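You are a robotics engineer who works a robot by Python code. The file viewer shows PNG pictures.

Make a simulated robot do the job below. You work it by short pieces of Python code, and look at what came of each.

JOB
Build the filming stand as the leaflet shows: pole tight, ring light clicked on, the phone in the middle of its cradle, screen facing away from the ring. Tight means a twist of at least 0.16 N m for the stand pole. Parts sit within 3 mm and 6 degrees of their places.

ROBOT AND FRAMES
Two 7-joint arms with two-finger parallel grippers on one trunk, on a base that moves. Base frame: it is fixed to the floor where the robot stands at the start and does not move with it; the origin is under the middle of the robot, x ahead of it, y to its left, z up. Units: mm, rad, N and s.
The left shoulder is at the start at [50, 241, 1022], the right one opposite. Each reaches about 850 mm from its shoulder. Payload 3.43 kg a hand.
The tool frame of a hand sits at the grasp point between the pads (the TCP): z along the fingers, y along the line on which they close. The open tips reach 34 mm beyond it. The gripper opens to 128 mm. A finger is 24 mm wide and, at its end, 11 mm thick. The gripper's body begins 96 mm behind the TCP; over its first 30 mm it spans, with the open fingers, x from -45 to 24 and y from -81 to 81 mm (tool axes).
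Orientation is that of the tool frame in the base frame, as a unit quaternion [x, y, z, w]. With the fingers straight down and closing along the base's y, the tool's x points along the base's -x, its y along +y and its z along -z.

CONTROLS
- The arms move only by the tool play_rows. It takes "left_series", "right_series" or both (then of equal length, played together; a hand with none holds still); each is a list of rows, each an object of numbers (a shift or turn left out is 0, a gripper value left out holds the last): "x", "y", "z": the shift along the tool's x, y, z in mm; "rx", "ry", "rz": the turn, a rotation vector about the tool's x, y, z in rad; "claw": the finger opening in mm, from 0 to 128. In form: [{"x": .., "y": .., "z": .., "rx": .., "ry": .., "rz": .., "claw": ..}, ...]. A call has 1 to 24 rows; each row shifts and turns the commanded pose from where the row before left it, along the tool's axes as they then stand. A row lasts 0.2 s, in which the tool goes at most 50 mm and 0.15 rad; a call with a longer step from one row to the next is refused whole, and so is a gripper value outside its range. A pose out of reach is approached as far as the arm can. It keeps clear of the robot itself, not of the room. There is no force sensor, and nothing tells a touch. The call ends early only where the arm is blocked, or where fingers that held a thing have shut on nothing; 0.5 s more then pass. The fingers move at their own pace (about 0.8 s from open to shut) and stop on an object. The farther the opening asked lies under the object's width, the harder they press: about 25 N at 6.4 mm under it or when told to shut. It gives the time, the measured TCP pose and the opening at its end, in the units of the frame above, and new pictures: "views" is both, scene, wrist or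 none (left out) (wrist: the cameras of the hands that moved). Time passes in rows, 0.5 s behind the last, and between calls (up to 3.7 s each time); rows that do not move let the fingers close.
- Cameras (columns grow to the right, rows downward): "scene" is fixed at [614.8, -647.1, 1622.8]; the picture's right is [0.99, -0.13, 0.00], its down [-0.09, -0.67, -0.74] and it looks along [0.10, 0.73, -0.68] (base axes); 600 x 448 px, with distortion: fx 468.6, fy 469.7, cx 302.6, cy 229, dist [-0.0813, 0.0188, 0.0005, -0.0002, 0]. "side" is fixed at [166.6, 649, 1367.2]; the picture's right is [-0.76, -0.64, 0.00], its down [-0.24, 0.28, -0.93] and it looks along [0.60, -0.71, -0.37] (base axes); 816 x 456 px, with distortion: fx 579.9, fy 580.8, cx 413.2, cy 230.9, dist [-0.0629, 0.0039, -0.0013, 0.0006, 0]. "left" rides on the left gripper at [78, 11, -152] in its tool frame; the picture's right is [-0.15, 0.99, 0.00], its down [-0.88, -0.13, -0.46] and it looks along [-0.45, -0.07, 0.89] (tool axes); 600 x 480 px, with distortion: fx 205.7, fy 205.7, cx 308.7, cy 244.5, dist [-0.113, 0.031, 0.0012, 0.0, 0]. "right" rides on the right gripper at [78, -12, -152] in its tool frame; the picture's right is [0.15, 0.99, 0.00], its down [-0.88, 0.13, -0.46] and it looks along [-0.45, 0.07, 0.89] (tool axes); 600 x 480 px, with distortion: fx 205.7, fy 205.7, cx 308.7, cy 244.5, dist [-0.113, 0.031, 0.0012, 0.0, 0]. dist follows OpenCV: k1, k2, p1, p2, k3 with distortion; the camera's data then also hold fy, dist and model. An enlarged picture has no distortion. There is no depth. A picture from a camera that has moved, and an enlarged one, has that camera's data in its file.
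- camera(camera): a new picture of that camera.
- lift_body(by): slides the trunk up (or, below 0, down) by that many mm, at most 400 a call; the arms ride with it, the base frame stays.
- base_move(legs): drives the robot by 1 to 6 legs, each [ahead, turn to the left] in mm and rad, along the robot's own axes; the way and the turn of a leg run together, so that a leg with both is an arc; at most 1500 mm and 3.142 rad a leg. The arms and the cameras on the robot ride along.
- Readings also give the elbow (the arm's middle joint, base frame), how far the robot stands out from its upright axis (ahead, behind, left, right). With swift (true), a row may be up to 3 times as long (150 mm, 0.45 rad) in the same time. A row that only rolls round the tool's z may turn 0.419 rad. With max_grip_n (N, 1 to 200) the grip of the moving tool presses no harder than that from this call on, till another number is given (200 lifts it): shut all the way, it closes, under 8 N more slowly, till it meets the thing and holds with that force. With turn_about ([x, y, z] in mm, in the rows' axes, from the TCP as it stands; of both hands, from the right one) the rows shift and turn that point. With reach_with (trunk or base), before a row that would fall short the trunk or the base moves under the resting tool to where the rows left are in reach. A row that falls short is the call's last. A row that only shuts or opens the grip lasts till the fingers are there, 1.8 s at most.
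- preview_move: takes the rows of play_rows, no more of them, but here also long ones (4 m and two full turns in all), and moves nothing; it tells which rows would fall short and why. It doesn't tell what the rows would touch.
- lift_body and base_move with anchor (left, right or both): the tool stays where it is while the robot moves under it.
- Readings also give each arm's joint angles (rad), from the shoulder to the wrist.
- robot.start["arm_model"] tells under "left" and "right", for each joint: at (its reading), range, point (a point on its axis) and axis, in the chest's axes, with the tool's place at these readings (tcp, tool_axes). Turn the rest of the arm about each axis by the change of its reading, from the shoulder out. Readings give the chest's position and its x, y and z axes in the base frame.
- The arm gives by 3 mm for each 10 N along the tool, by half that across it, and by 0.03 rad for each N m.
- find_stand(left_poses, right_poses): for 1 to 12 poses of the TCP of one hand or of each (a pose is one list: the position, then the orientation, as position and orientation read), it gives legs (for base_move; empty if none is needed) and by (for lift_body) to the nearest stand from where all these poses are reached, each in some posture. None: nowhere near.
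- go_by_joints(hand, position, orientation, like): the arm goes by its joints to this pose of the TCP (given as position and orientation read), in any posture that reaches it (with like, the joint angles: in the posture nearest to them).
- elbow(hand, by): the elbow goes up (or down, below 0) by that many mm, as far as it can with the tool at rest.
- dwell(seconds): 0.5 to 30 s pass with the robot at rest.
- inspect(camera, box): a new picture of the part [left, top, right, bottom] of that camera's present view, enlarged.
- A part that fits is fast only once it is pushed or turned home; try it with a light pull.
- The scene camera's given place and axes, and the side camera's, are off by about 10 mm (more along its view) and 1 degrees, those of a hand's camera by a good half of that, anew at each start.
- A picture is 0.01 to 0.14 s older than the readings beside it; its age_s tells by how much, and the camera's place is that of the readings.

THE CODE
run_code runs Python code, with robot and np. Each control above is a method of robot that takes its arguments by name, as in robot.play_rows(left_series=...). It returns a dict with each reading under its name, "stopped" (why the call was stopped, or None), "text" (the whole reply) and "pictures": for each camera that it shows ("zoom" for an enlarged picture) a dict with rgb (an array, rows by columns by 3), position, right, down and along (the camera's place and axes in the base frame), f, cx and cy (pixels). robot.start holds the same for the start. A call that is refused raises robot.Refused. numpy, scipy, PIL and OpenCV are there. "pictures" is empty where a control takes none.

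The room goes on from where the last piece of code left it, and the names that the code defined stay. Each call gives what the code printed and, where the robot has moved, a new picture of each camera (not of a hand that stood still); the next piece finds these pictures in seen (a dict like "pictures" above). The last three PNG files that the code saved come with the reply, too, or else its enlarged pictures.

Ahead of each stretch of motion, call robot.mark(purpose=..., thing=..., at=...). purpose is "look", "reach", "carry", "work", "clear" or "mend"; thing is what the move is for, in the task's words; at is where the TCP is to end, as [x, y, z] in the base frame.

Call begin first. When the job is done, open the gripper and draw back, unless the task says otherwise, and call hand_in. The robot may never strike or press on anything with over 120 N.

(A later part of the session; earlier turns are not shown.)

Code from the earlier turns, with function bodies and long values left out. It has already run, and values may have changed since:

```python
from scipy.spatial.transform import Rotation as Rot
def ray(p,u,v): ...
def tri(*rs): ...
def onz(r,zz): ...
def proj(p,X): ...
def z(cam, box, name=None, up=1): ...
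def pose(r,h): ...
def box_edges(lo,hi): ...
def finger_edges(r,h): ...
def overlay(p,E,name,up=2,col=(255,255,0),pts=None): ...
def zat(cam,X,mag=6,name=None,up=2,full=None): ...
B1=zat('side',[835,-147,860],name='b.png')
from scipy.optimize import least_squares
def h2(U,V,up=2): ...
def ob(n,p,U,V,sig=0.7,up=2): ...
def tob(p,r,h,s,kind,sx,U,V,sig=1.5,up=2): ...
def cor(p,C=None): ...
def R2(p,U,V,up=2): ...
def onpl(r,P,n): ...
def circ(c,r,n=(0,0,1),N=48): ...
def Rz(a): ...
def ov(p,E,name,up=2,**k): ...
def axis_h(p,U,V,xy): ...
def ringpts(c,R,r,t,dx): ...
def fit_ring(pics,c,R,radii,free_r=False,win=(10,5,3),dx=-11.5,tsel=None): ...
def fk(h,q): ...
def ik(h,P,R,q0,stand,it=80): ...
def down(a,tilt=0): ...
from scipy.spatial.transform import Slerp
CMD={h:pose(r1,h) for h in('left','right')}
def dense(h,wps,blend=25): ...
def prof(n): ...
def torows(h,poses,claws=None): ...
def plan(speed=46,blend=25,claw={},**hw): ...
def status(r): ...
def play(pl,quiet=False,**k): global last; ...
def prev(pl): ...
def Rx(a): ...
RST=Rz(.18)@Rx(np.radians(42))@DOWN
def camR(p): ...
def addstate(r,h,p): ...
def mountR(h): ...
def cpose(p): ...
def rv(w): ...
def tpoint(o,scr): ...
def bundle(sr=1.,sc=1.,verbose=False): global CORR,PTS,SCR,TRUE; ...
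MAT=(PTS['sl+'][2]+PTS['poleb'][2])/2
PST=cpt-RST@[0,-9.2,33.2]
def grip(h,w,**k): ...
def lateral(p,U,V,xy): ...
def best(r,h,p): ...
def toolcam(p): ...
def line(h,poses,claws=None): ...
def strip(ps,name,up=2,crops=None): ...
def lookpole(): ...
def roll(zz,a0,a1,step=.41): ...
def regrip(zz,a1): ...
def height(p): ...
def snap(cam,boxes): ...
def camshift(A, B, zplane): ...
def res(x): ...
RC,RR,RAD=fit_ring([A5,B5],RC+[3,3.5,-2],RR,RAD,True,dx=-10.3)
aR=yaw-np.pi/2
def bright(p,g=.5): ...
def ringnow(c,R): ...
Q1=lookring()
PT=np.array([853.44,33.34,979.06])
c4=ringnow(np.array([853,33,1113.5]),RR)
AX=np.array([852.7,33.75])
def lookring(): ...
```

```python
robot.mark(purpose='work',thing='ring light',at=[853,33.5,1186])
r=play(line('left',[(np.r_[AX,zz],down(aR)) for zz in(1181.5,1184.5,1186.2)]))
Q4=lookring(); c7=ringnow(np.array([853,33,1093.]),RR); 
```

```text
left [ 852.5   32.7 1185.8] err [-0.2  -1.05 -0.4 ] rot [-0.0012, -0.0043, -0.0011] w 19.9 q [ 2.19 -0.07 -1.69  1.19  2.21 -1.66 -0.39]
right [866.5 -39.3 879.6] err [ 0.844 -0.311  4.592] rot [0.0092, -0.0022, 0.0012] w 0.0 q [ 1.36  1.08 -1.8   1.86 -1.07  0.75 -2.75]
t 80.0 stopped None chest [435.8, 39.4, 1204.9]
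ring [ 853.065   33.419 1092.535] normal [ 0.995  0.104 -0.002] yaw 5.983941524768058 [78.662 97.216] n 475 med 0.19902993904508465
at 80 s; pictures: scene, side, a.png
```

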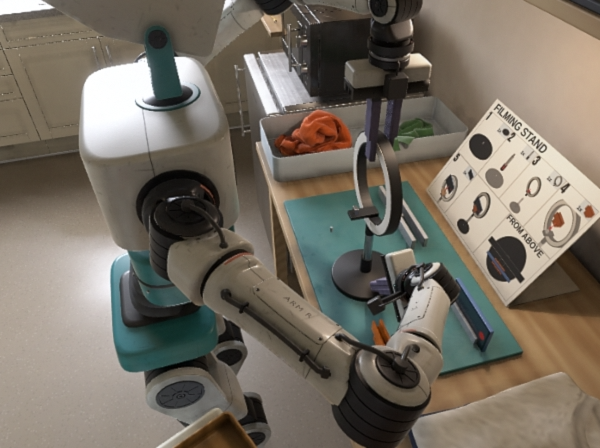

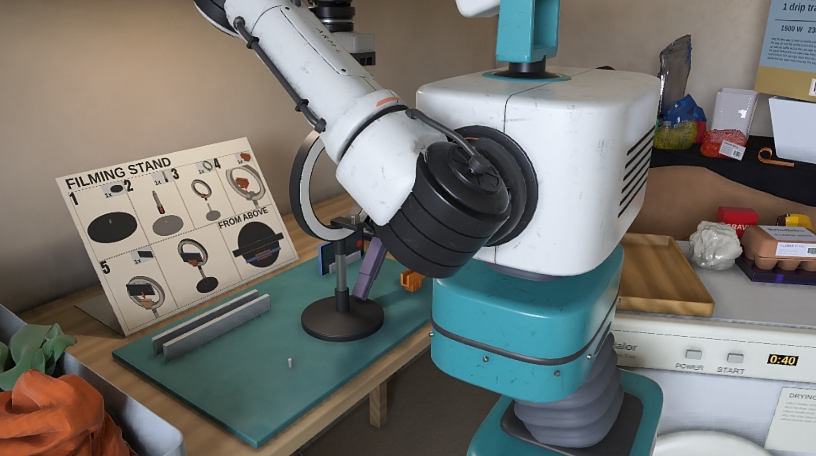

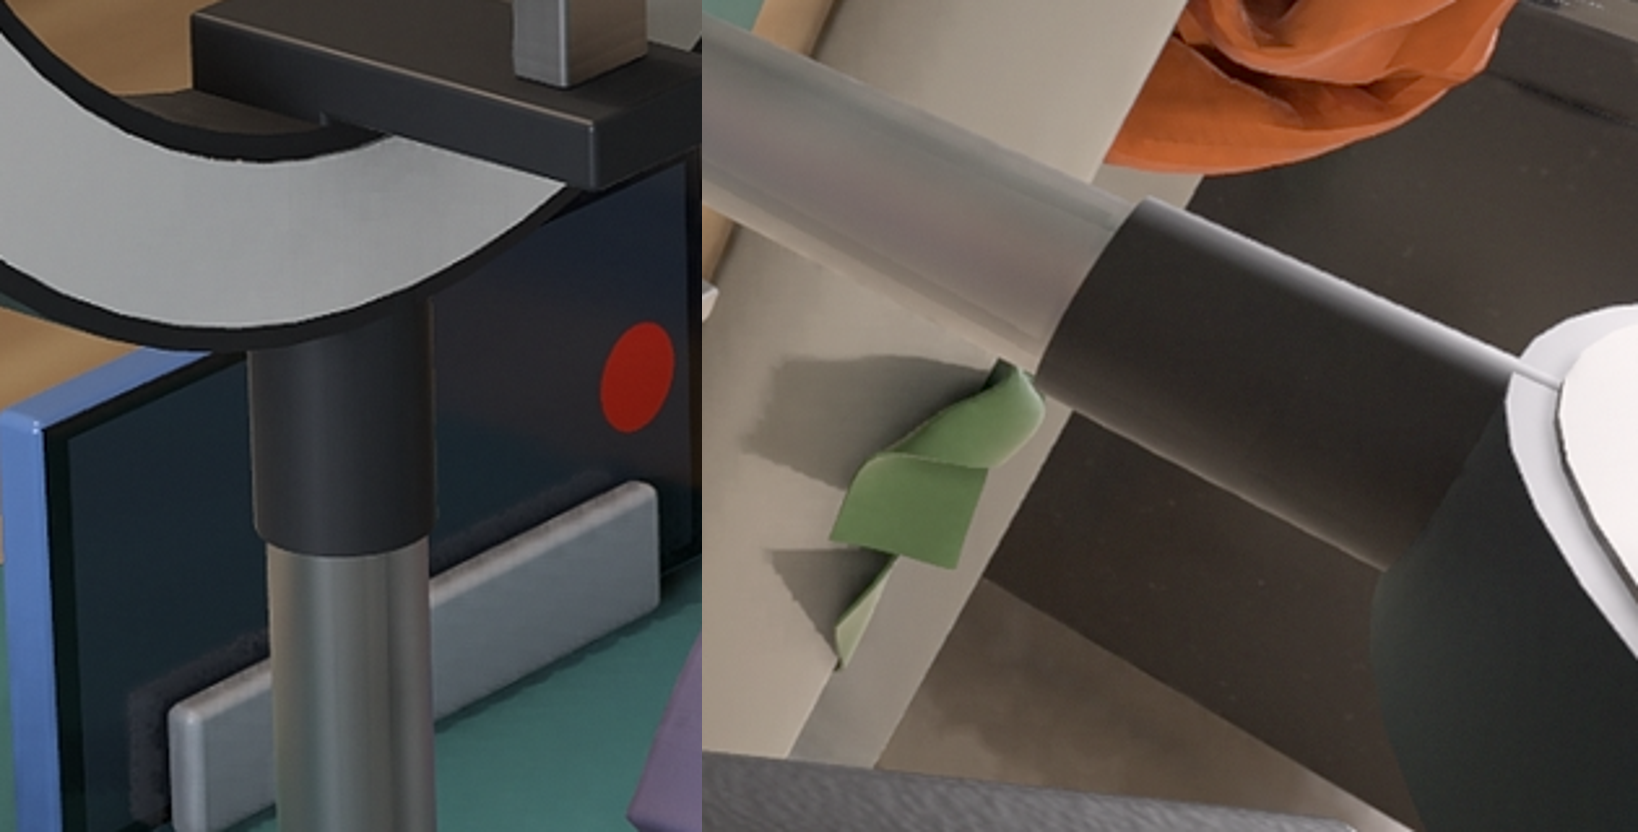

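```python
from scipy.spatial import cKDTree
def handboxes(w):
    B=[([-24,-68,-114],[24,68,-96]),([-25,-66,-148],[25,66,-112]),([-47,-20,-145],[-24,20,-96]),([-45,-45,-280],[45,45,-148]),([40,-30,-182],[100,30,-140])]
    for s in(1,-1):
        for z0,z1,t in((-6,34,11),(-96,-6,18)):
            y=sorted([s*w/2,s*(w/2+t)]);B.append(([-12.5,y[0],z0],[12.5,y[1],z1]))
    return [(np.array(a,float),np.array(b,float)) for a,b in B]
def clearance(P,R,w,cloud):
    X=(cloud-P)@R; return min(np.linalg.norm(np.maximum(np.maximum(a-X,X-b),0),axis=1).min() for a,b in handboxes(w))
def boxcloud(c,R,lo,hi,st=3):
    g=np.stack(np.meshgrid(*[np.linspace(l,h,max(2,int((h-l)/st)+1)) for l,h in zip(lo,hi)]),-1).reshape(-1,3); return c+g@R.T
t_=np.linspace(0,2*np.pi,200)
RCf,RRf=c7[0],c7[1]
CL={'ring':np.vstack([ringpts(RCf,RRf,rr,t_,dx) for rr in(76,88,100) for dx in(-10.3,0,10)]+[boxcloud(RCf,RRf,[-48,-12,-74],[0,12,-66])]),
    'pole':boxcloud(np.r_[PT[:2],0],np.eye(3),[-12,-12,854],[12,12,992]),
    'base':np.vstack([np.c_[PT[0]+rr*np.cos(t_),PT[1]+rr*np.sin(t_),np.full(200,854-rr*10/75)] for rr in range(10,76,5)])}
cc=np.mean([PTS[k] for k in('crF+','crF-','crB+','crB-')],0); d=(PTS['crF+']+PTS['crB+']-PTS['crF-']-PTS['crB-'])/2; yc=np.arctan2(-d[0],d[1]); print(cc,np.degrees(yc),np.linalg.norm(d),cc[2]-MAT)
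CB=np.r_[cc[:2],MAT]
CL['cradle']=boxcloud(CB,Rz(yc),[-9.5,-30,0],[9.5,30,41.3])
for n,uv in(('floor bottom',(756,570)),('floor top',(756,551)),('inner wall front',(734,545)),('inner wall back',(685,529))): print(n,Rz(yc).T@(onpl(R2(B1,*uv),PTS['crF+'],Rz(yc)[:,1])-CB))
RG=down(yc,.35); PG=CB+[0,0,28]-22*RG[:,2]; print(PG)
Rm=Slerp([0,1],Rot.from_matrix([RST,RG]))
pl=plan(speed=40,blend=25,right=[(PST+[0,-28,28],RST),([848,-115,935],Rm(.5).as_matrix()),(PG-45*RG[:,2],RG),(PG,RG)],
        left=[(np.r_[AX,1255],down(aR)),([760,240,1300],down(aR))])
n=len(pl['right'][1]); pl['right'][1][3]['claw']=84.
prev(pl)
for i,((P,R),(Pl,Rl)) in enumerate(zip(pl['right'][0],pl['left'][0])): print(P.round(),{k:round(clearance(P,R,0 if i<3 else 84,v)) for k,v in CL.items()},Pl.round(),round(clearance(Pl,Rl,50,CL['ring'])))
```

```text
[ 841.115 -148.868  873.728] 5.820705942809845 60.111628545521945 41.54834192636963
floor bottom [-9.587 30.112 16.46 ]
floor top [-9.55  30.112 19.943]
inner wall front [-5.098 30.112 19.726]
inner wall back [ 4.89  30.112 19.725]
[ 833.61  -149.633  880.846]
11 rows every row is in reach
[866. -52. 889.] {'ring': 32, 'pole': 41, 'base': 12, 'cradle': 42} [ 853.   34. 1202.] 15
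[864. -72. 908.] {'ring': 32, 'pole': 62, 'base': 36, 'cradle': 39} [ 853.   34. 1233.] 16
[859. -86. 917.] {'ring': 28, 'pole': 77, 'base': 51, 'cradle': 38} [ 848.   45. 1255.] 31
[854. -99. 925.] {'ring': 27, 'pole': 56, 'base': 70, 'cradle': 2} [ 836.   71. 1263.] 39
[ 849. -112.  932.] {'ring': 26, 'pole': 70, 'base': 75, 'cradle': 6} [ 823.   99. 1269.] 53
[ 841. -123.  932.] {'ring': 30, 'pole': 83, 'base': 73, 'cradle': 10} [ 811.  127. 1275.] 72
[ 833. -133.  929.] {'ring': 40, 'pole': 94, 'base': 71, 'cradle': 11} [ 798.  155. 1282.] 93
[ 825. -143.  926.] {'ring': 52, 'pole': 105, 'base': 72, 'cradle': 14} [ 785.  184. 1288.] 116
[ 822. -150.  914.] {'ring': 60, 'pole': 112, 'base': 68, 'cradle': 13} [ 773.  212. 1294.] 142
[ 829. -150.  893.] {'ring': 59, 'pole': 109, 'base': 57, 'cradle': 12} [ 764.  231. 1298.] 159
[ 834. -150.  881.] {'ring': 59, 'pole': 107, 'base': 54, 'cradle': 12} [ 760.  240. 1300.] 169
at 80 s; pictures: scene, side
```

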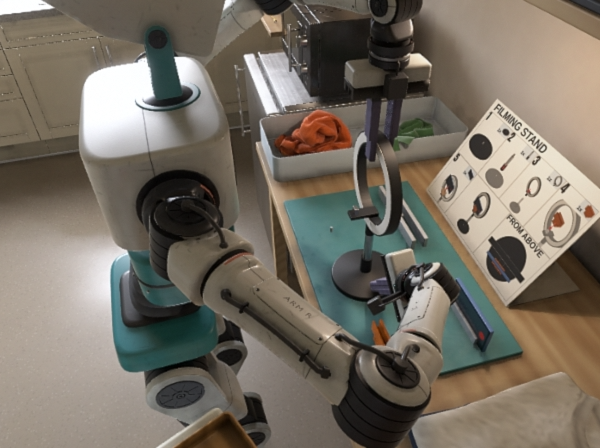

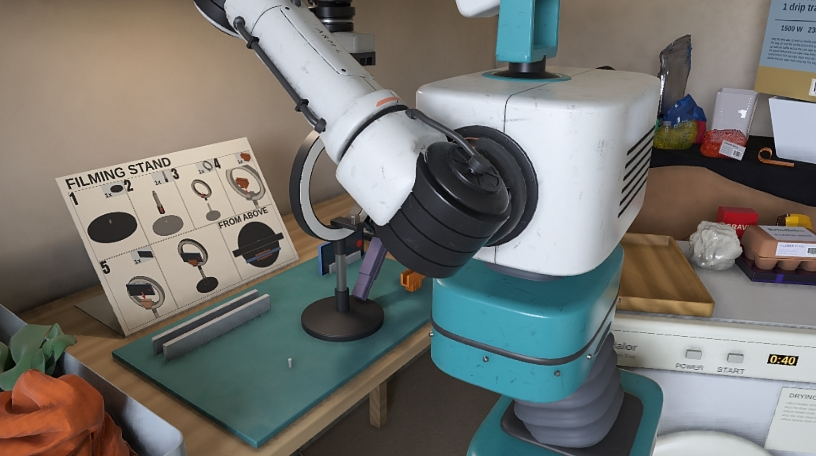

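```python
robot.mark(purpose='clear',thing='ring light',at=[853,33.5,1184])
r=play(line('left',[(np.r_[AX,1184],down(aR))]*2,[None,54]),quiet=True)
pl=plan(speed=44,blend=25,right=[(PST+[0,-30,28],RST),([846,-124,945],Rm(.52).as_matrix()),(PG-62*RG[:,2],RG),(PG-46*RG[:,2],RG)],
        left=[(np.r_[AX,1255],down(aR)),([760,240,1300],down(aR))])
pl['right'][1][4]['claw']=84.
cl=[{k:round(clearance(P,R,0 if i<4 else 84,v)) for k,v in CL.items()} for i,(P,R) in enumerate(pl['right'][0])]
print(len(cl),{k:min(c[k] for c in cl) for k in CL})
assert min(c['cradle'] for c in cl)>8 and min(c['ring'] for c in cl)>20
robot.mark(purpose='reach',thing='phone cradle',at=[float(v) for v in PG])
r10=play(pl)
T1=zat('right',[308,225],mag=3.5)
P,R=best(r10,'right',T1); print(P-CMD['right'][0],Rot.from_matrix(R@RG.T).as_rotvec())
def intool(h,X): P,R=CMD[h]; return (np.array(X)-P)@R
ks=('crF+','crF-','crB+','crB-','sl+','sl-')
ov(toolcam(T1),[],'a.png',pts=[intool('right',PTS[k]) for k in ks])
print(proj(cor(toolcam(T1)),np.array([intool('right',PTS[k]) for k in ks]))*2+.5)
PEG=RCf+RRf@[-35.6,-.23,-52.5]
U1=zat('scene',PEG,name='b.png');U2=zat('side',PEG,name='c.png')
c8=ringnow(RCf,RRf)
```

```text
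10 {'ring': 29, 'pole': 42, 'base': 12, 'cradle': 16}
left [ 774.6  207.  1291.7] err [ 14.6 -33.   -8.3] rot [-0.004, -0.0045, -0.0039] w 53.9 q [ 2.4   0.46 -1.6   1.52  2.32 -1.9  -0.46]
right [ 821.6 -145.7  942.2] err [ 3.682  5.533 18.143] rot [0.0813, 0.0419, 0.025] w 83.6 q [ 1.65  1.32 -1.84  2.51 -2.01  1.27 -1.81]
t 83.0 stopped None chest [435.6, 39.9, 1206.8]
[ 4.263  5.8   18.237] [0.081 0.042 0.025]
[[773.566 487.178]
 [397.512 435.359]
 [747.447 570.527]
 [393.894 523.559]
 [644.376 317.282]
 [559.001 305.563]]
ring [ 852.901   33.702 1092.561] normal [ 0.995  0.104 -0.001] yaw 5.983751353200716 [78.662 97.216] n 474 med 0.19552621240106927
at 83 s; pictures: scene, right, left, side, a.png, b.png, c.png
```

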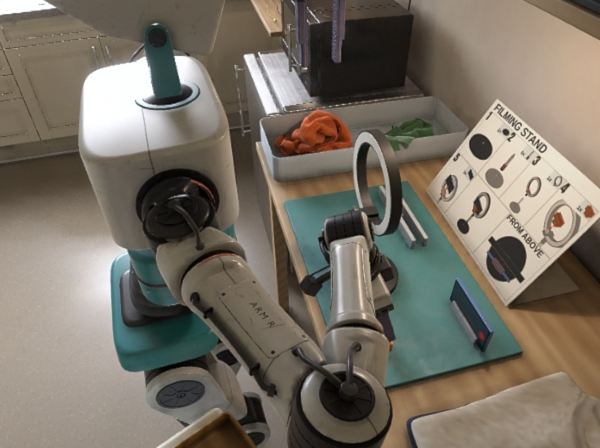

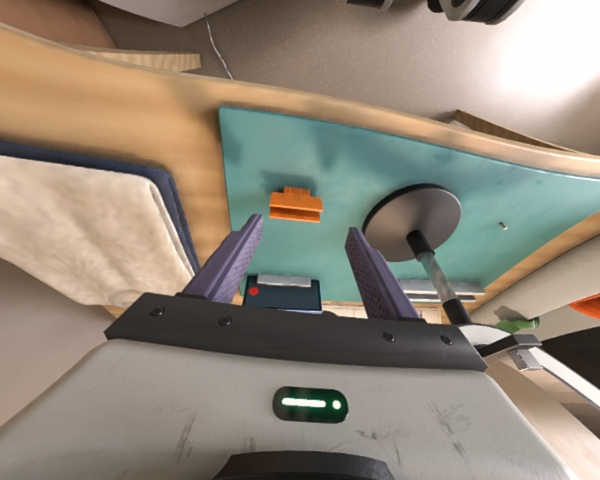

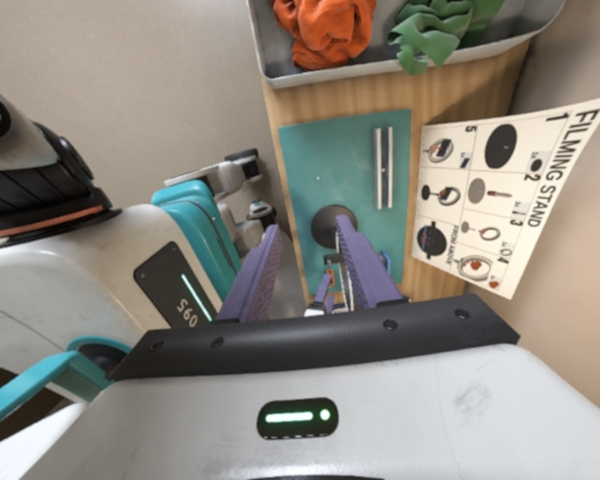

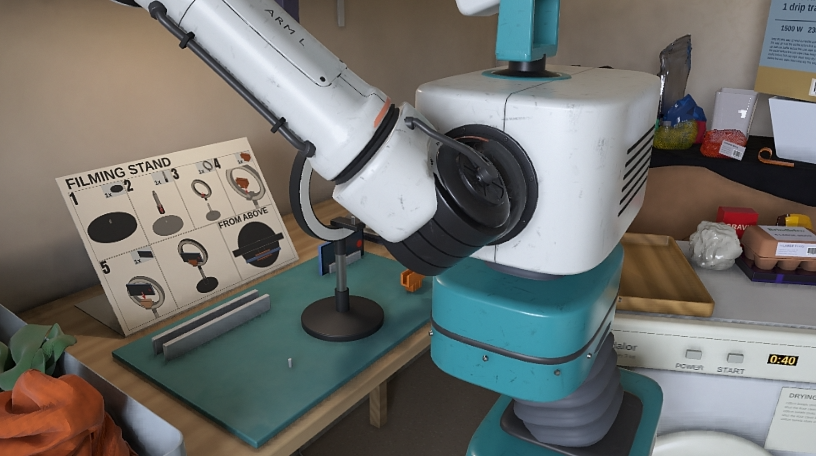

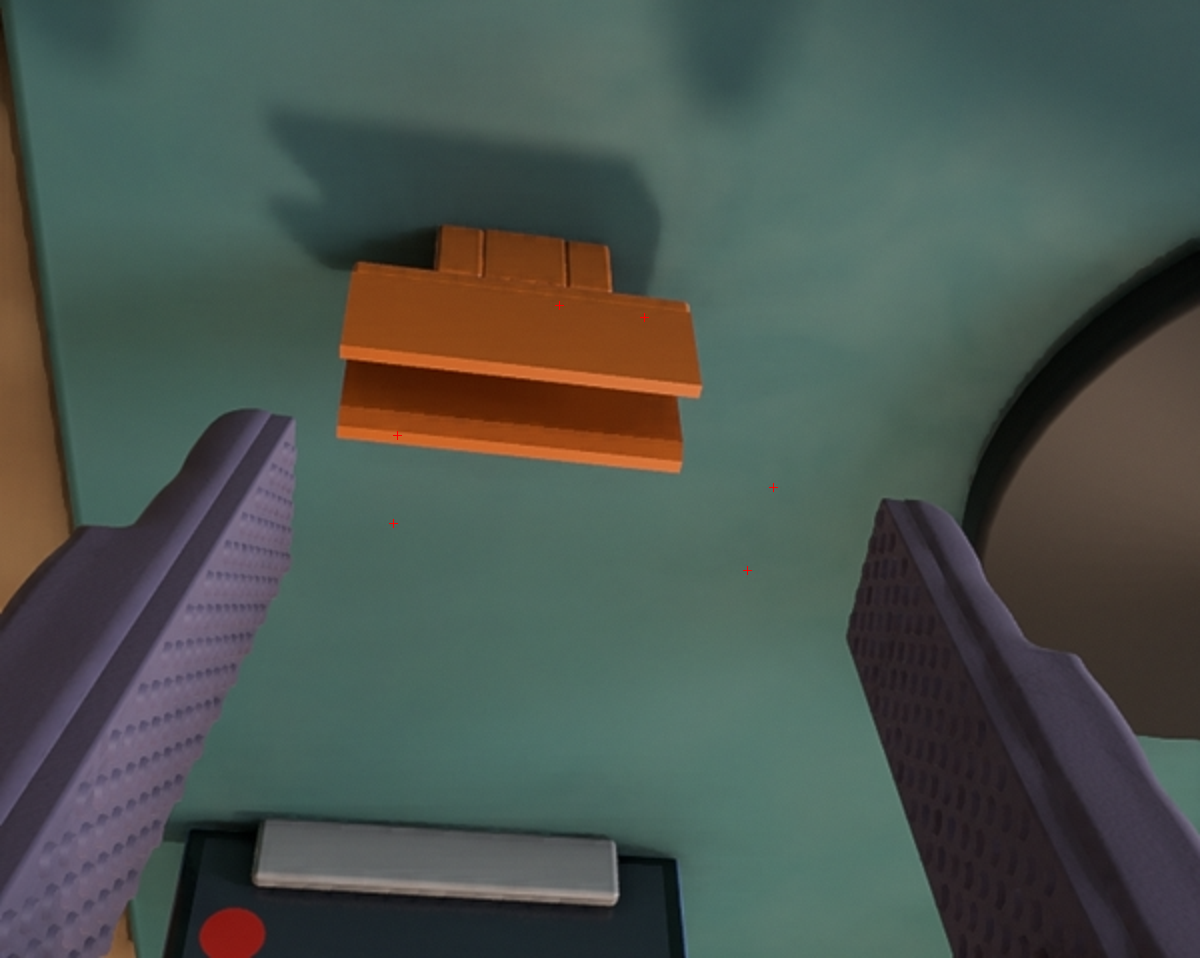

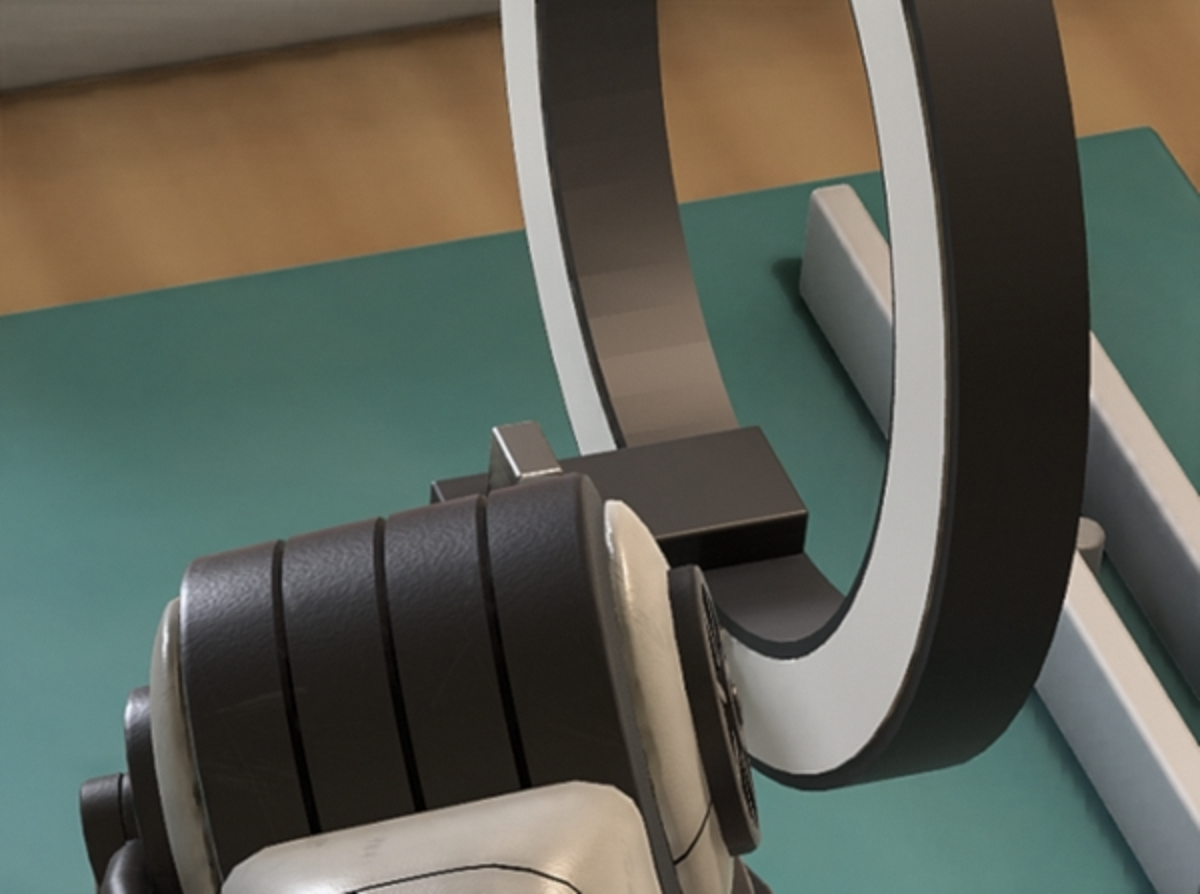

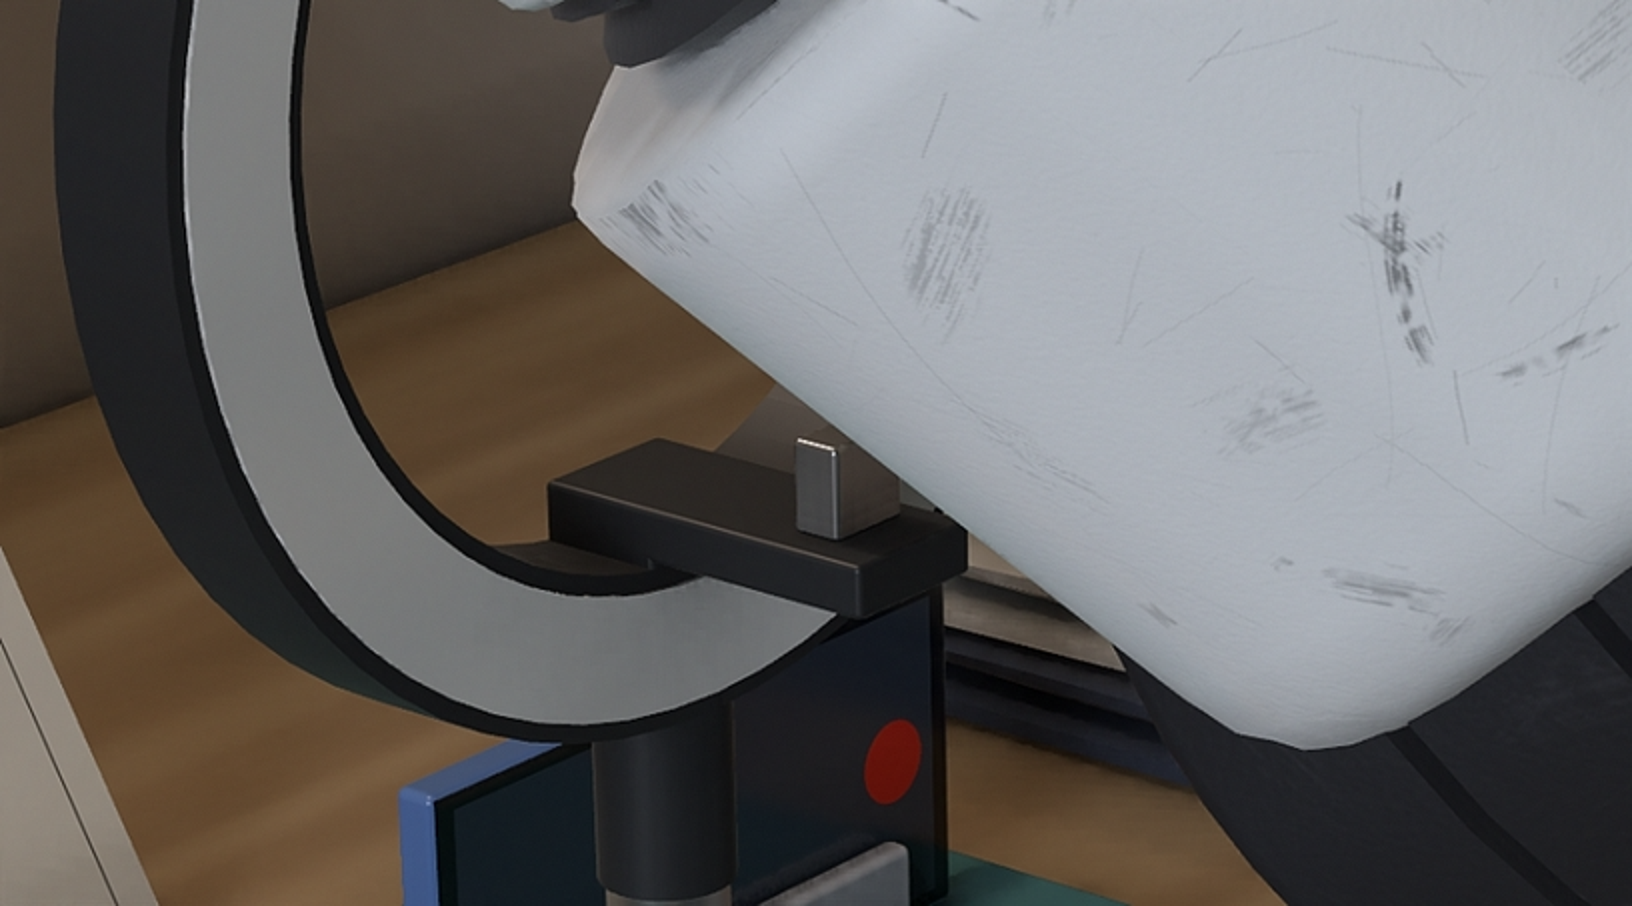

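```python
print(r10['text'][-600:])
print([ (h,pl[h][0][7][0], Rot.from_matrix(pose(r10,h)[1]@pl[h][0][7][1].T).as_rotvec()) for h in pl])
def fit_hand(p,P,R,XU,sp=.8,sr=.0015):
    q=cor(toolcam(p))
    def res(x):
        return np.concatenate([(proj(q,(X-P-x[:3])@(rv(x[3:])@R))[0]-h2(*uv))/.7 for X,uv in XU]+[x[:3]/sp,x[3:]/sr])
    s=least_squares(res,np.zeros(6),x_scale=[1,1,1,.002,.002,.002]); print('fit',s.x[:3],s.x[3:].round(4).tolist(),'res',s.fun[:-6].round(1)); return P+s.x[:3],rv(s.x[3:])@R
Pt,Rt=fit_hand(T1,*best(r10,'right',T1),[(PTS['crF+'],(703,385)),(PTS['crF-'],(340,345)),(PTS['crB+'],(680,473)),(PTS['crB-'],(336,437)),(PTS['sl+'],(566,239)),(PTS['sl-'],(485,230))])
print(Pt)
stand=(435.6,39.9,.179,1206.8); q=np.array(r10['right_joint angles'])
for tilt in(.35,.28,.22):
    Rg=down(yc,tilt);Pg=CB+[0,0,28]-22*Rg[:,2]
    out=[]
    for dP in([0,0,0],[0,0,22],[-15,30,50],[-35,80,110],[-45,130,180],[-24,178,225],[-24,178,194]):
        qq,e=ik('right',Pg+dP,Rg,q,stand); out.append((round(float(qq[3]),2),round(float(e),1),round(clearance(Pg+dP,Rg,60,CL['ring']))))
    print(tilt,out)
```

```text
1, 2.513, -2.007, 1.271, -1.81]
right_elbow: [675.0, -465.0, 1206.9]
right hand out of reach, approached as far as the arm can: row 8 (row 8: joint 4 at its end (1 is at the shoulder); short by 3.0 mm and 0.017 rad)
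left joints allow a turn about the tool's z of: [2.618, -3.84]
right joints allow a turn about the tool's z of: [4.887, -1.222]
trunk travel left (down, up): [-377.0, 24.0]
robot x, y, heading: [434.1, 36.2, 0.177]
stands out: [430.0, 280.0, 421.0, 597.0]
chest position: [435.6, 39.9, 1206.8]
chest axes: [[0.9841, 0.1776, -0.0001], [-0.1776, 0.9841, 0.0001], [0.0001, -0.0001, 1.0]]
[('right', array([ 818.384, -146.887,  940.107]), array([0.025, 0.005, 0.008])), ('left', array([ 774.264,  208.263, 1293.076]), array([-0.004, -0.004, -0.004]))]
fit [0.771 0.476 0.531] [0.0002, -0.0003, 0.0001] res [ 0.   0.1 -0.2 -0.3 -0.3 -0.4  0.2  0.5  0.8  0.4 -0.4 -0.1]
[ 822.953 -144.957  942.824]
0.35 [(2.43, 0.0, 59), (2.46, 0.0, 54), (2.51, 0.9, 48), (2.51, 4.3, 39), (2.42, 0.0, 6), (2.19, 0.0, 30), (2.23, 0.0, 18)]
0.28 [(2.38, 0.0, 50), (2.41, 0.0, 46), (2.46, 0.0, 36), (2.48, 0.0, 34), (2.36, 0.0, 5), (2.14, 0.0, 23), (2.18, 0.0, 13)]
0.22 [(2.33, 0.0, 43), (2.36, 0.0, 39), (2.41, 0.0, 26), (2.43, 0.0, 27), (2.32, 0.0, 4), (2.09, 0.0, 19), (2.13, 0.0, 6)]
at 83 s; pictures: none, as the robot has not moved
```

```python
CMD['left']=pl['left'][0][7]; CMD['right']=(Pt,Rt)
_play=play
def play(pl,**k):
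    r=_play(pl,**k)
    for l in r['text'].splitlines():
        if 'out of reach' in l or 'blocked' in l: print('!!',l)
    return r
robot.mark(purpose='reach',thing='phone cradle',at=[float(v) for v in PG])
pl=plan(speed=22,right=[(PG-8*RG[:,2],RG)]); prev(pl)
r11=play(pl)
T2=zat('right',[308,225],mag=3.5)
ov(toolcam(T2),[],'a.png')
print(proj(cor(toolcam(T2)),np.array([intool('right',PTS[k]) for k in ks]))*2+.5)
```

```text
5 rows every row is in reach
left [ 774.9  206.7 1291.4] err [ 0.636 -1.563 -1.676] rot [-0.0013, -0.0015, -0.0011] w 53.9 q [ 2.4   0.45 -1.61  1.52  2.32 -1.91 -0.46]
right [ 828.1 -150.8  887.9] err [-2.781 -0.889 -0.461] rot [0.0017, 0.004, 0.0024] w 83.6 q [ 1.52  1.2  -1.96  2.46 -2.28  1.26 -1.66]
t 84.6 stopped None chest [435.5, 39.8, 1206.6]
[[805.265 590.805]
 [360.338 531.744]
 [772.56  681.052]
 [358.702 628.37 ]
 [651.658 381.062]
 [552.732 367.808]]
at 85 s; pictures: scene, right, side, a.png
```

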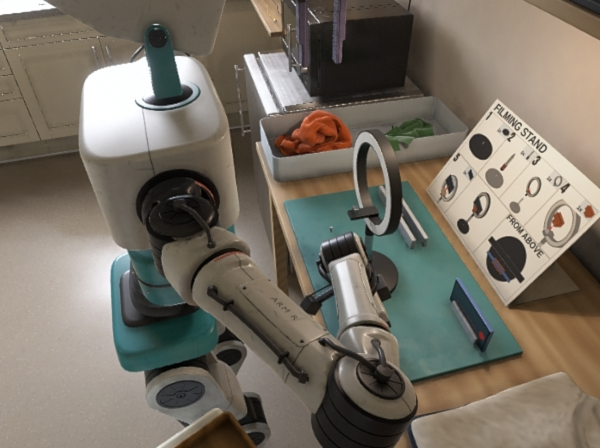

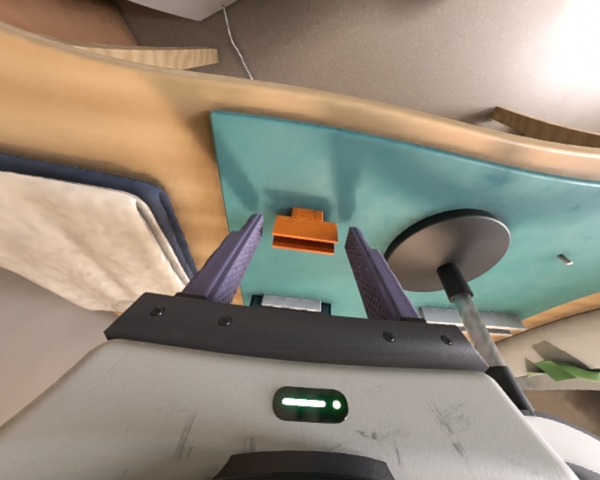

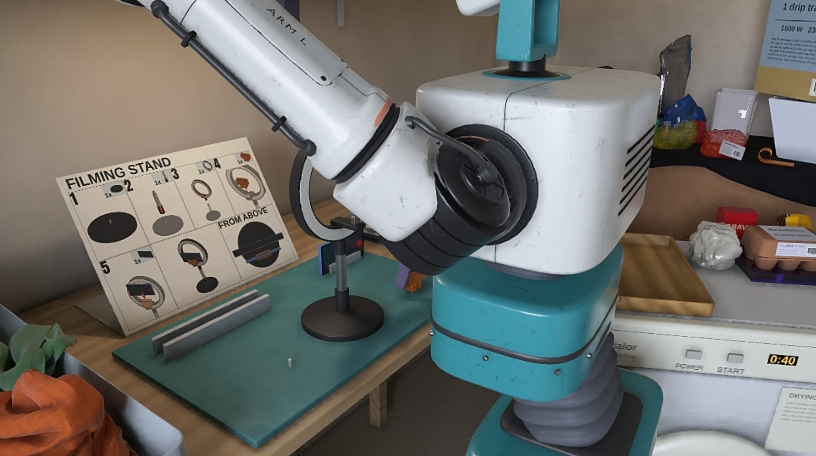

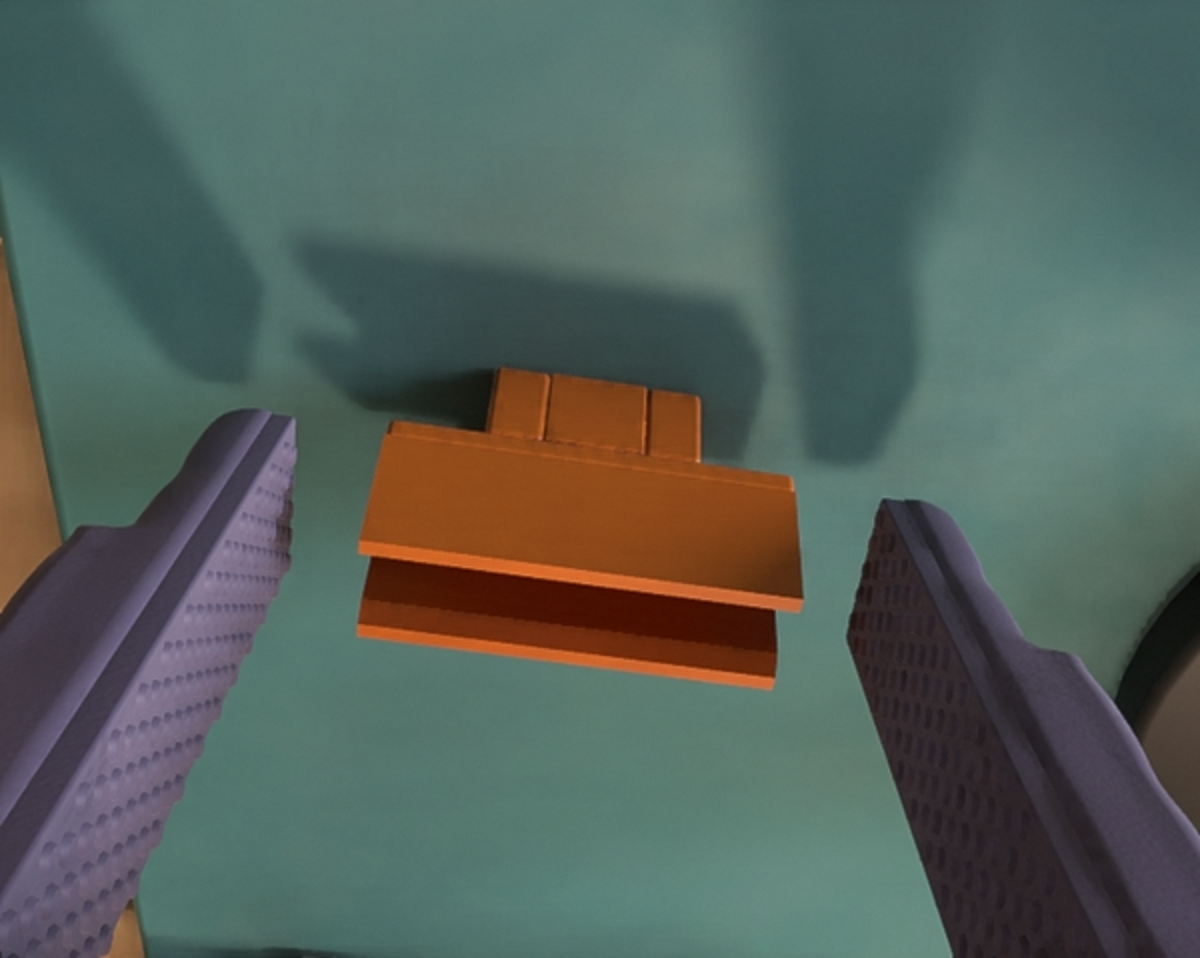

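```python
Pt,Rt=fit_hand(T2,*best(r11,'right',T2),[(PTS['crF+'],(803.5,599)),(PTS['crF-'],(359,540)),(PTS['crB+'],(771,689)),(PTS['crB-'],(357,636)),(PTS['sl+'],(649,387)),(PTS['sl-'],(551,374))])
print(Pt-CMD['right'][0],Rot.from_matrix(Rt@RG.T).as_rotvec()); CMD['right']=(Pt,Rt)
PG=CB+[0,0,29]-20*RG[:,2]
robot.mark(purpose='reach',thing='phone cradle',at=[float(v) for v in PG])
r=play(line('right',[(PG-3*RG[:,2],RG),(PG,RG),(PG,RG)],[None,None,0]))
T3=zat('right',[308,225],mag=3.5)
robot.mark(purpose='carry',thing='phone cradle',at=[float(v) for v in PG+[0,0,20]])
r12=play(line('right',[(PG+[0,0,dz],RG) for dz in(2,5,9,14,20)]))
T4=zat('right',[308,225],mag=3.5)
strip([T3,T4],'a.png',up=2.4,crops=[(130,110,470,380)]*2)
RCf,RRf=c8[0],c8[1]; yr=np.arctan2(RRf[1,0],RRf[0,0]); PEG=RCf+RRf@[-35.6,-.23,-52.5]
print('peg',PEG,tri(R2(U1,(494+537+562+521)/4,(428+421+470+477)/4),R2(U2,848,438)))
RP=down(yr,.35); OFF=Rz(yr-yc)@(PG-CB); PH=PEG+[0,0,4]+OFF
pl=plan(speed=34,blend=25,right=[([818,-92,922],RG),([792,-32,1000],RG),([786,12,1088],RP),(PH+[-3,0,14],RP),(PH,RP)]); prev(pl)
q=np.array(r12['right_joint angles']); tree=cKDTree(np.vstack([CL['ring'],CL['pole'],CL['base']]))
for P,R in pl['right'][0]:
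    q,e=ik('right',P,R,q,stand); print(P.round(),q[3].round(2),round(min(clearance(P,R,60,CL[k]) for k in('ring','pole','base'))),round(tree.query(CL['cradle']-PG+P)[0].min()))
```

```text
fit [ 0.614  0.104 -0.001] [0.0003, -0.0004, -0.0001] res [ 0.1 -0.3 -0.2 -0.4 -0.2 -0.4 -0.2 -0.2  0.5  0.9 -0.1  0.6]
[-0.654 -0.033 -0.798] [0.002 0.003 0.003]
left [ 774.9  206.7 1291.4] err [ 0.636 -1.563 -1.676] rot [-0.0013, -0.0015, -0.0011] w 53.9 q [ 2.4   0.45 -1.61  1.52  2.32 -1.91 -0.46]
right [ 831.9 -150.7  879.5] err [-2.393 -1.137 -0.467] rot [0.0029, 0.0021, -0.0036] w 59.3 q [ 1.51  1.19 -1.97  2.43 -2.31  1.25 -1.65]
t 87.2 stopped None chest [435.5, 39.9, 1206.6]
left [ 774.9  206.7 1291.4] err [ 0.636 -1.563 -1.676] rot [-0.0013, -0.0015, -0.0011] w 53.9 q [ 2.4   0.45 -1.61  1.52  2.32 -1.91 -0.46]
right [ 833.  -151.8  899.8] err [-1.293 -2.237 -0.167] rot [0.0029, 0.0021, -0.0036] w 59.3 q [ 1.55  1.22 -1.93  2.46 -2.23  1.28 -1.68]
t 88.6 stopped None chest [435.5, 39.9, 1206.6]
peg [ 817.482   29.758 1040.086] (array([ 817.483,   29.783, 1039.646]), [0.51, 0.51])
11 rows every row is in reach
[ 830. -135.  906.] 2.47 45 64
[ 822. -106.  917.] 2.48 40 43
[813. -81. 936.] 2.49 30 46
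[805. -62. 961.] 2.5 34 57
[797. -43. 986.] 2.49 17 42
[ 791.  -26. 1013.] 2.46 8 16
[ 789.  -11. 1042.] 2.41 0 4
[ 787.    4. 1071.] 2.35 15 4
[ 796.   19. 1095.] 2.27 32 20
[ 806.   27. 1095.] 2.22 27 21
[ 811.   29. 1092.] 2.21 22 17
at 89 s; pictures: scene, right, side, a.png
```

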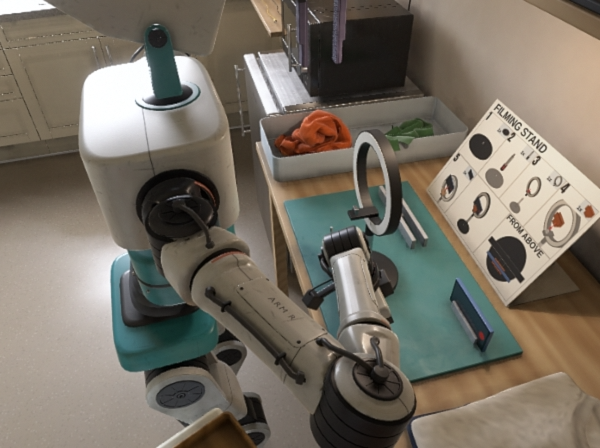

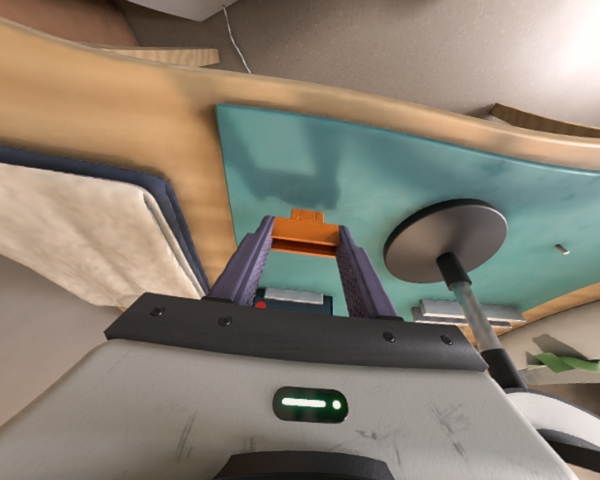

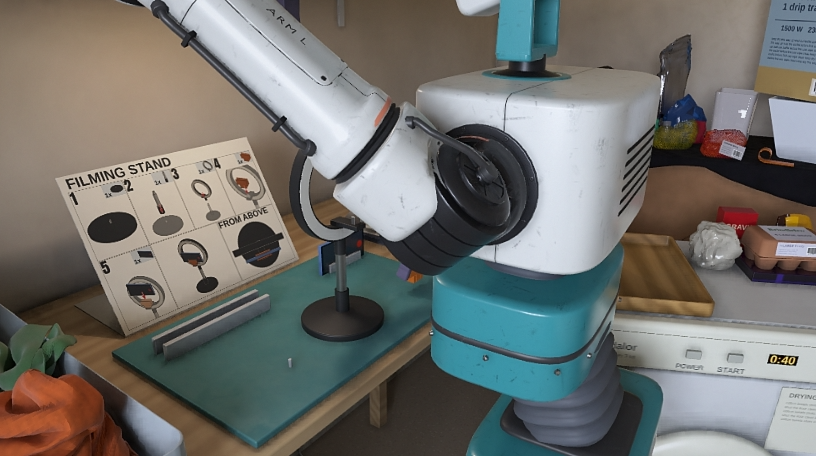

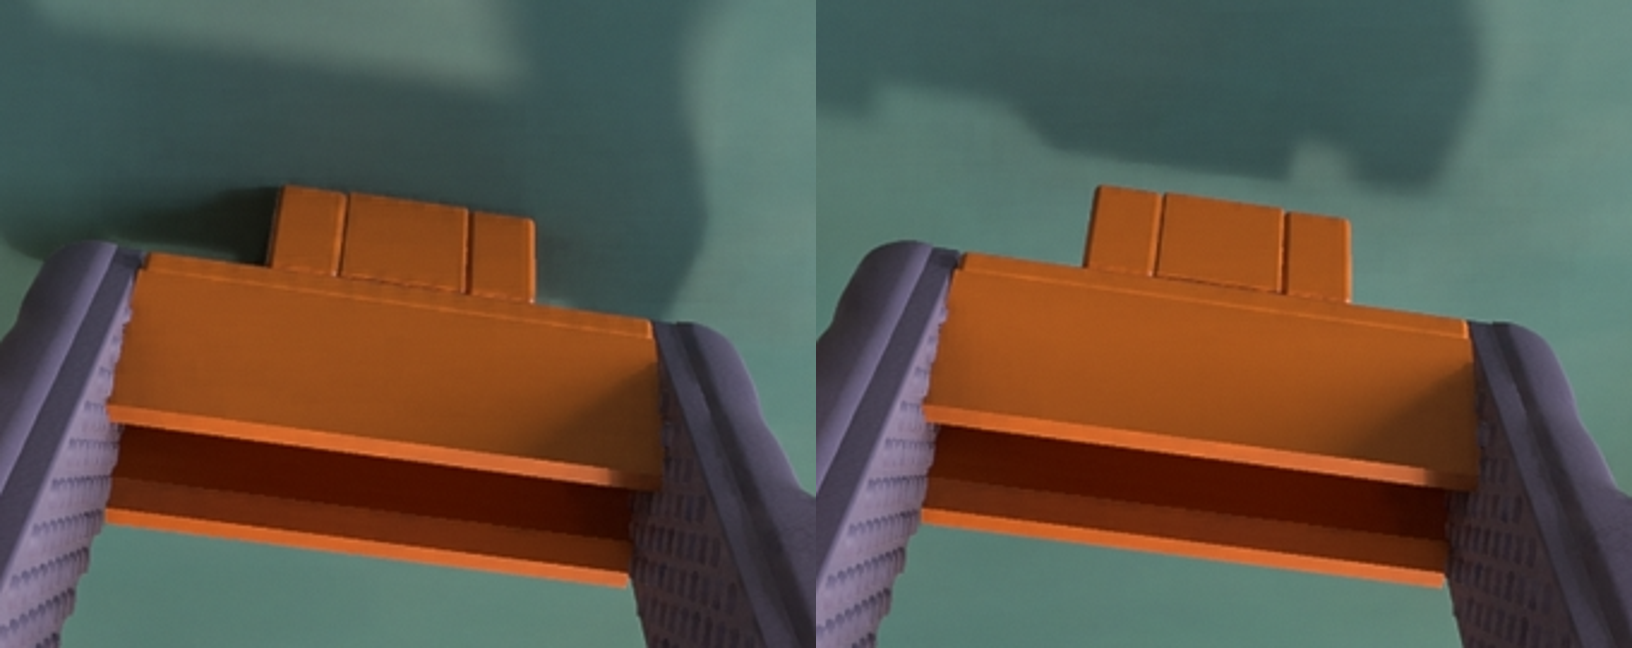

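```python
CL['ring']=np.vstack([CL['ring'],boxcloud(PEG,RRf,[-4,-8,-14],[4,8,0])]); tree=cKDTree(np.vstack([CL['ring'],CL['pole'],CL['base']]))
pl=plan(speed=34,blend=22,right=[([812,-85,935],down(yr,.31)),([794,-60,1005],down(yr,.3)),([792,-52,1078],down(yr,.33)),([797,-5,1115],RP),(PH+[-1,-2,20],RP),(PH,RP)]); prev(pl)
q=np.array(r12['right_joint angles']); out=[]
for P,R in pl['right'][0]:
    q,e=ik('right',P,R,q,stand); out.append([*P.round(),q[3].round(2),round(min(clearance(P,R,60,CL[k]) for k in('ring','pole','base'))),round(tree.query((CL['cradle']-PG)@RG@R.T+P)[0].min())])
out=np.array(out);print(out)
assert out[:,3].max()<2.505 and out[:,4].min()>12 and out[:-2,5].min()>12
robot.mark(purpose='carry',thing='phone cradle',at=[float(v) for v in PH])
r13=play(pl)
def lookc():
    return zat('right',[308,215],mag=5,name='a.png'),zat('scene',PEG+[0,0,10],name='b.png'),zat('side',PEG,name='c.png')
V1=lookc()
```

```text
12 rows every row is in reach
[[ 830.   -136.    907.      2.47   45.     65.  ]
 [ 820.   -109.    922.      2.48   40.     48.  ]
 [ 811.    -85.    941.      2.48   29.     51.  ]
 [ 803.    -73.    969.      2.49   34.     59.  ]
 [ 796.    -63.    999.      2.49   32.     44.  ]
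 [ 793.    -57.   1030.      2.48   29.     42.  ]
 [ 792.    -53.   1063.      2.46   28.     38.  ]
 [ 793.    -38.   1088.      2.4    26.     27.  ]
 [ 797.    -13.   1108.      2.32   27.     20.  ]
 [ 805.     15.   1112.      2.23   26.     24.  ]
 [ 810.     26.   1101.      2.21   27.     13.  ]
 [ 811.     29.   1092.      2.21   22.      4.  ]]
left [ 774.9  206.8 1291.4] err [ 0.636 -1.463 -1.676] rot [-0.0013, -0.0015, -0.0011] w 53.9 q [ 2.4   0.45 -1.61  1.52  2.32 -1.9  -0.46]
right [ 808.1   29.3 1091.6] err [-2.562  0.257 -0.273] rot [-0.0036, 0.0057, -0.0055] w 59.3 q [ 1.95  0.49 -1.52  2.21 -1.5   1.64 -1.35]
t 91.4 stopped None chest [435.5, 40.0, 1206.7]
at 91 s; pictures: scene, right, side, a.png, b.png, c.png
```

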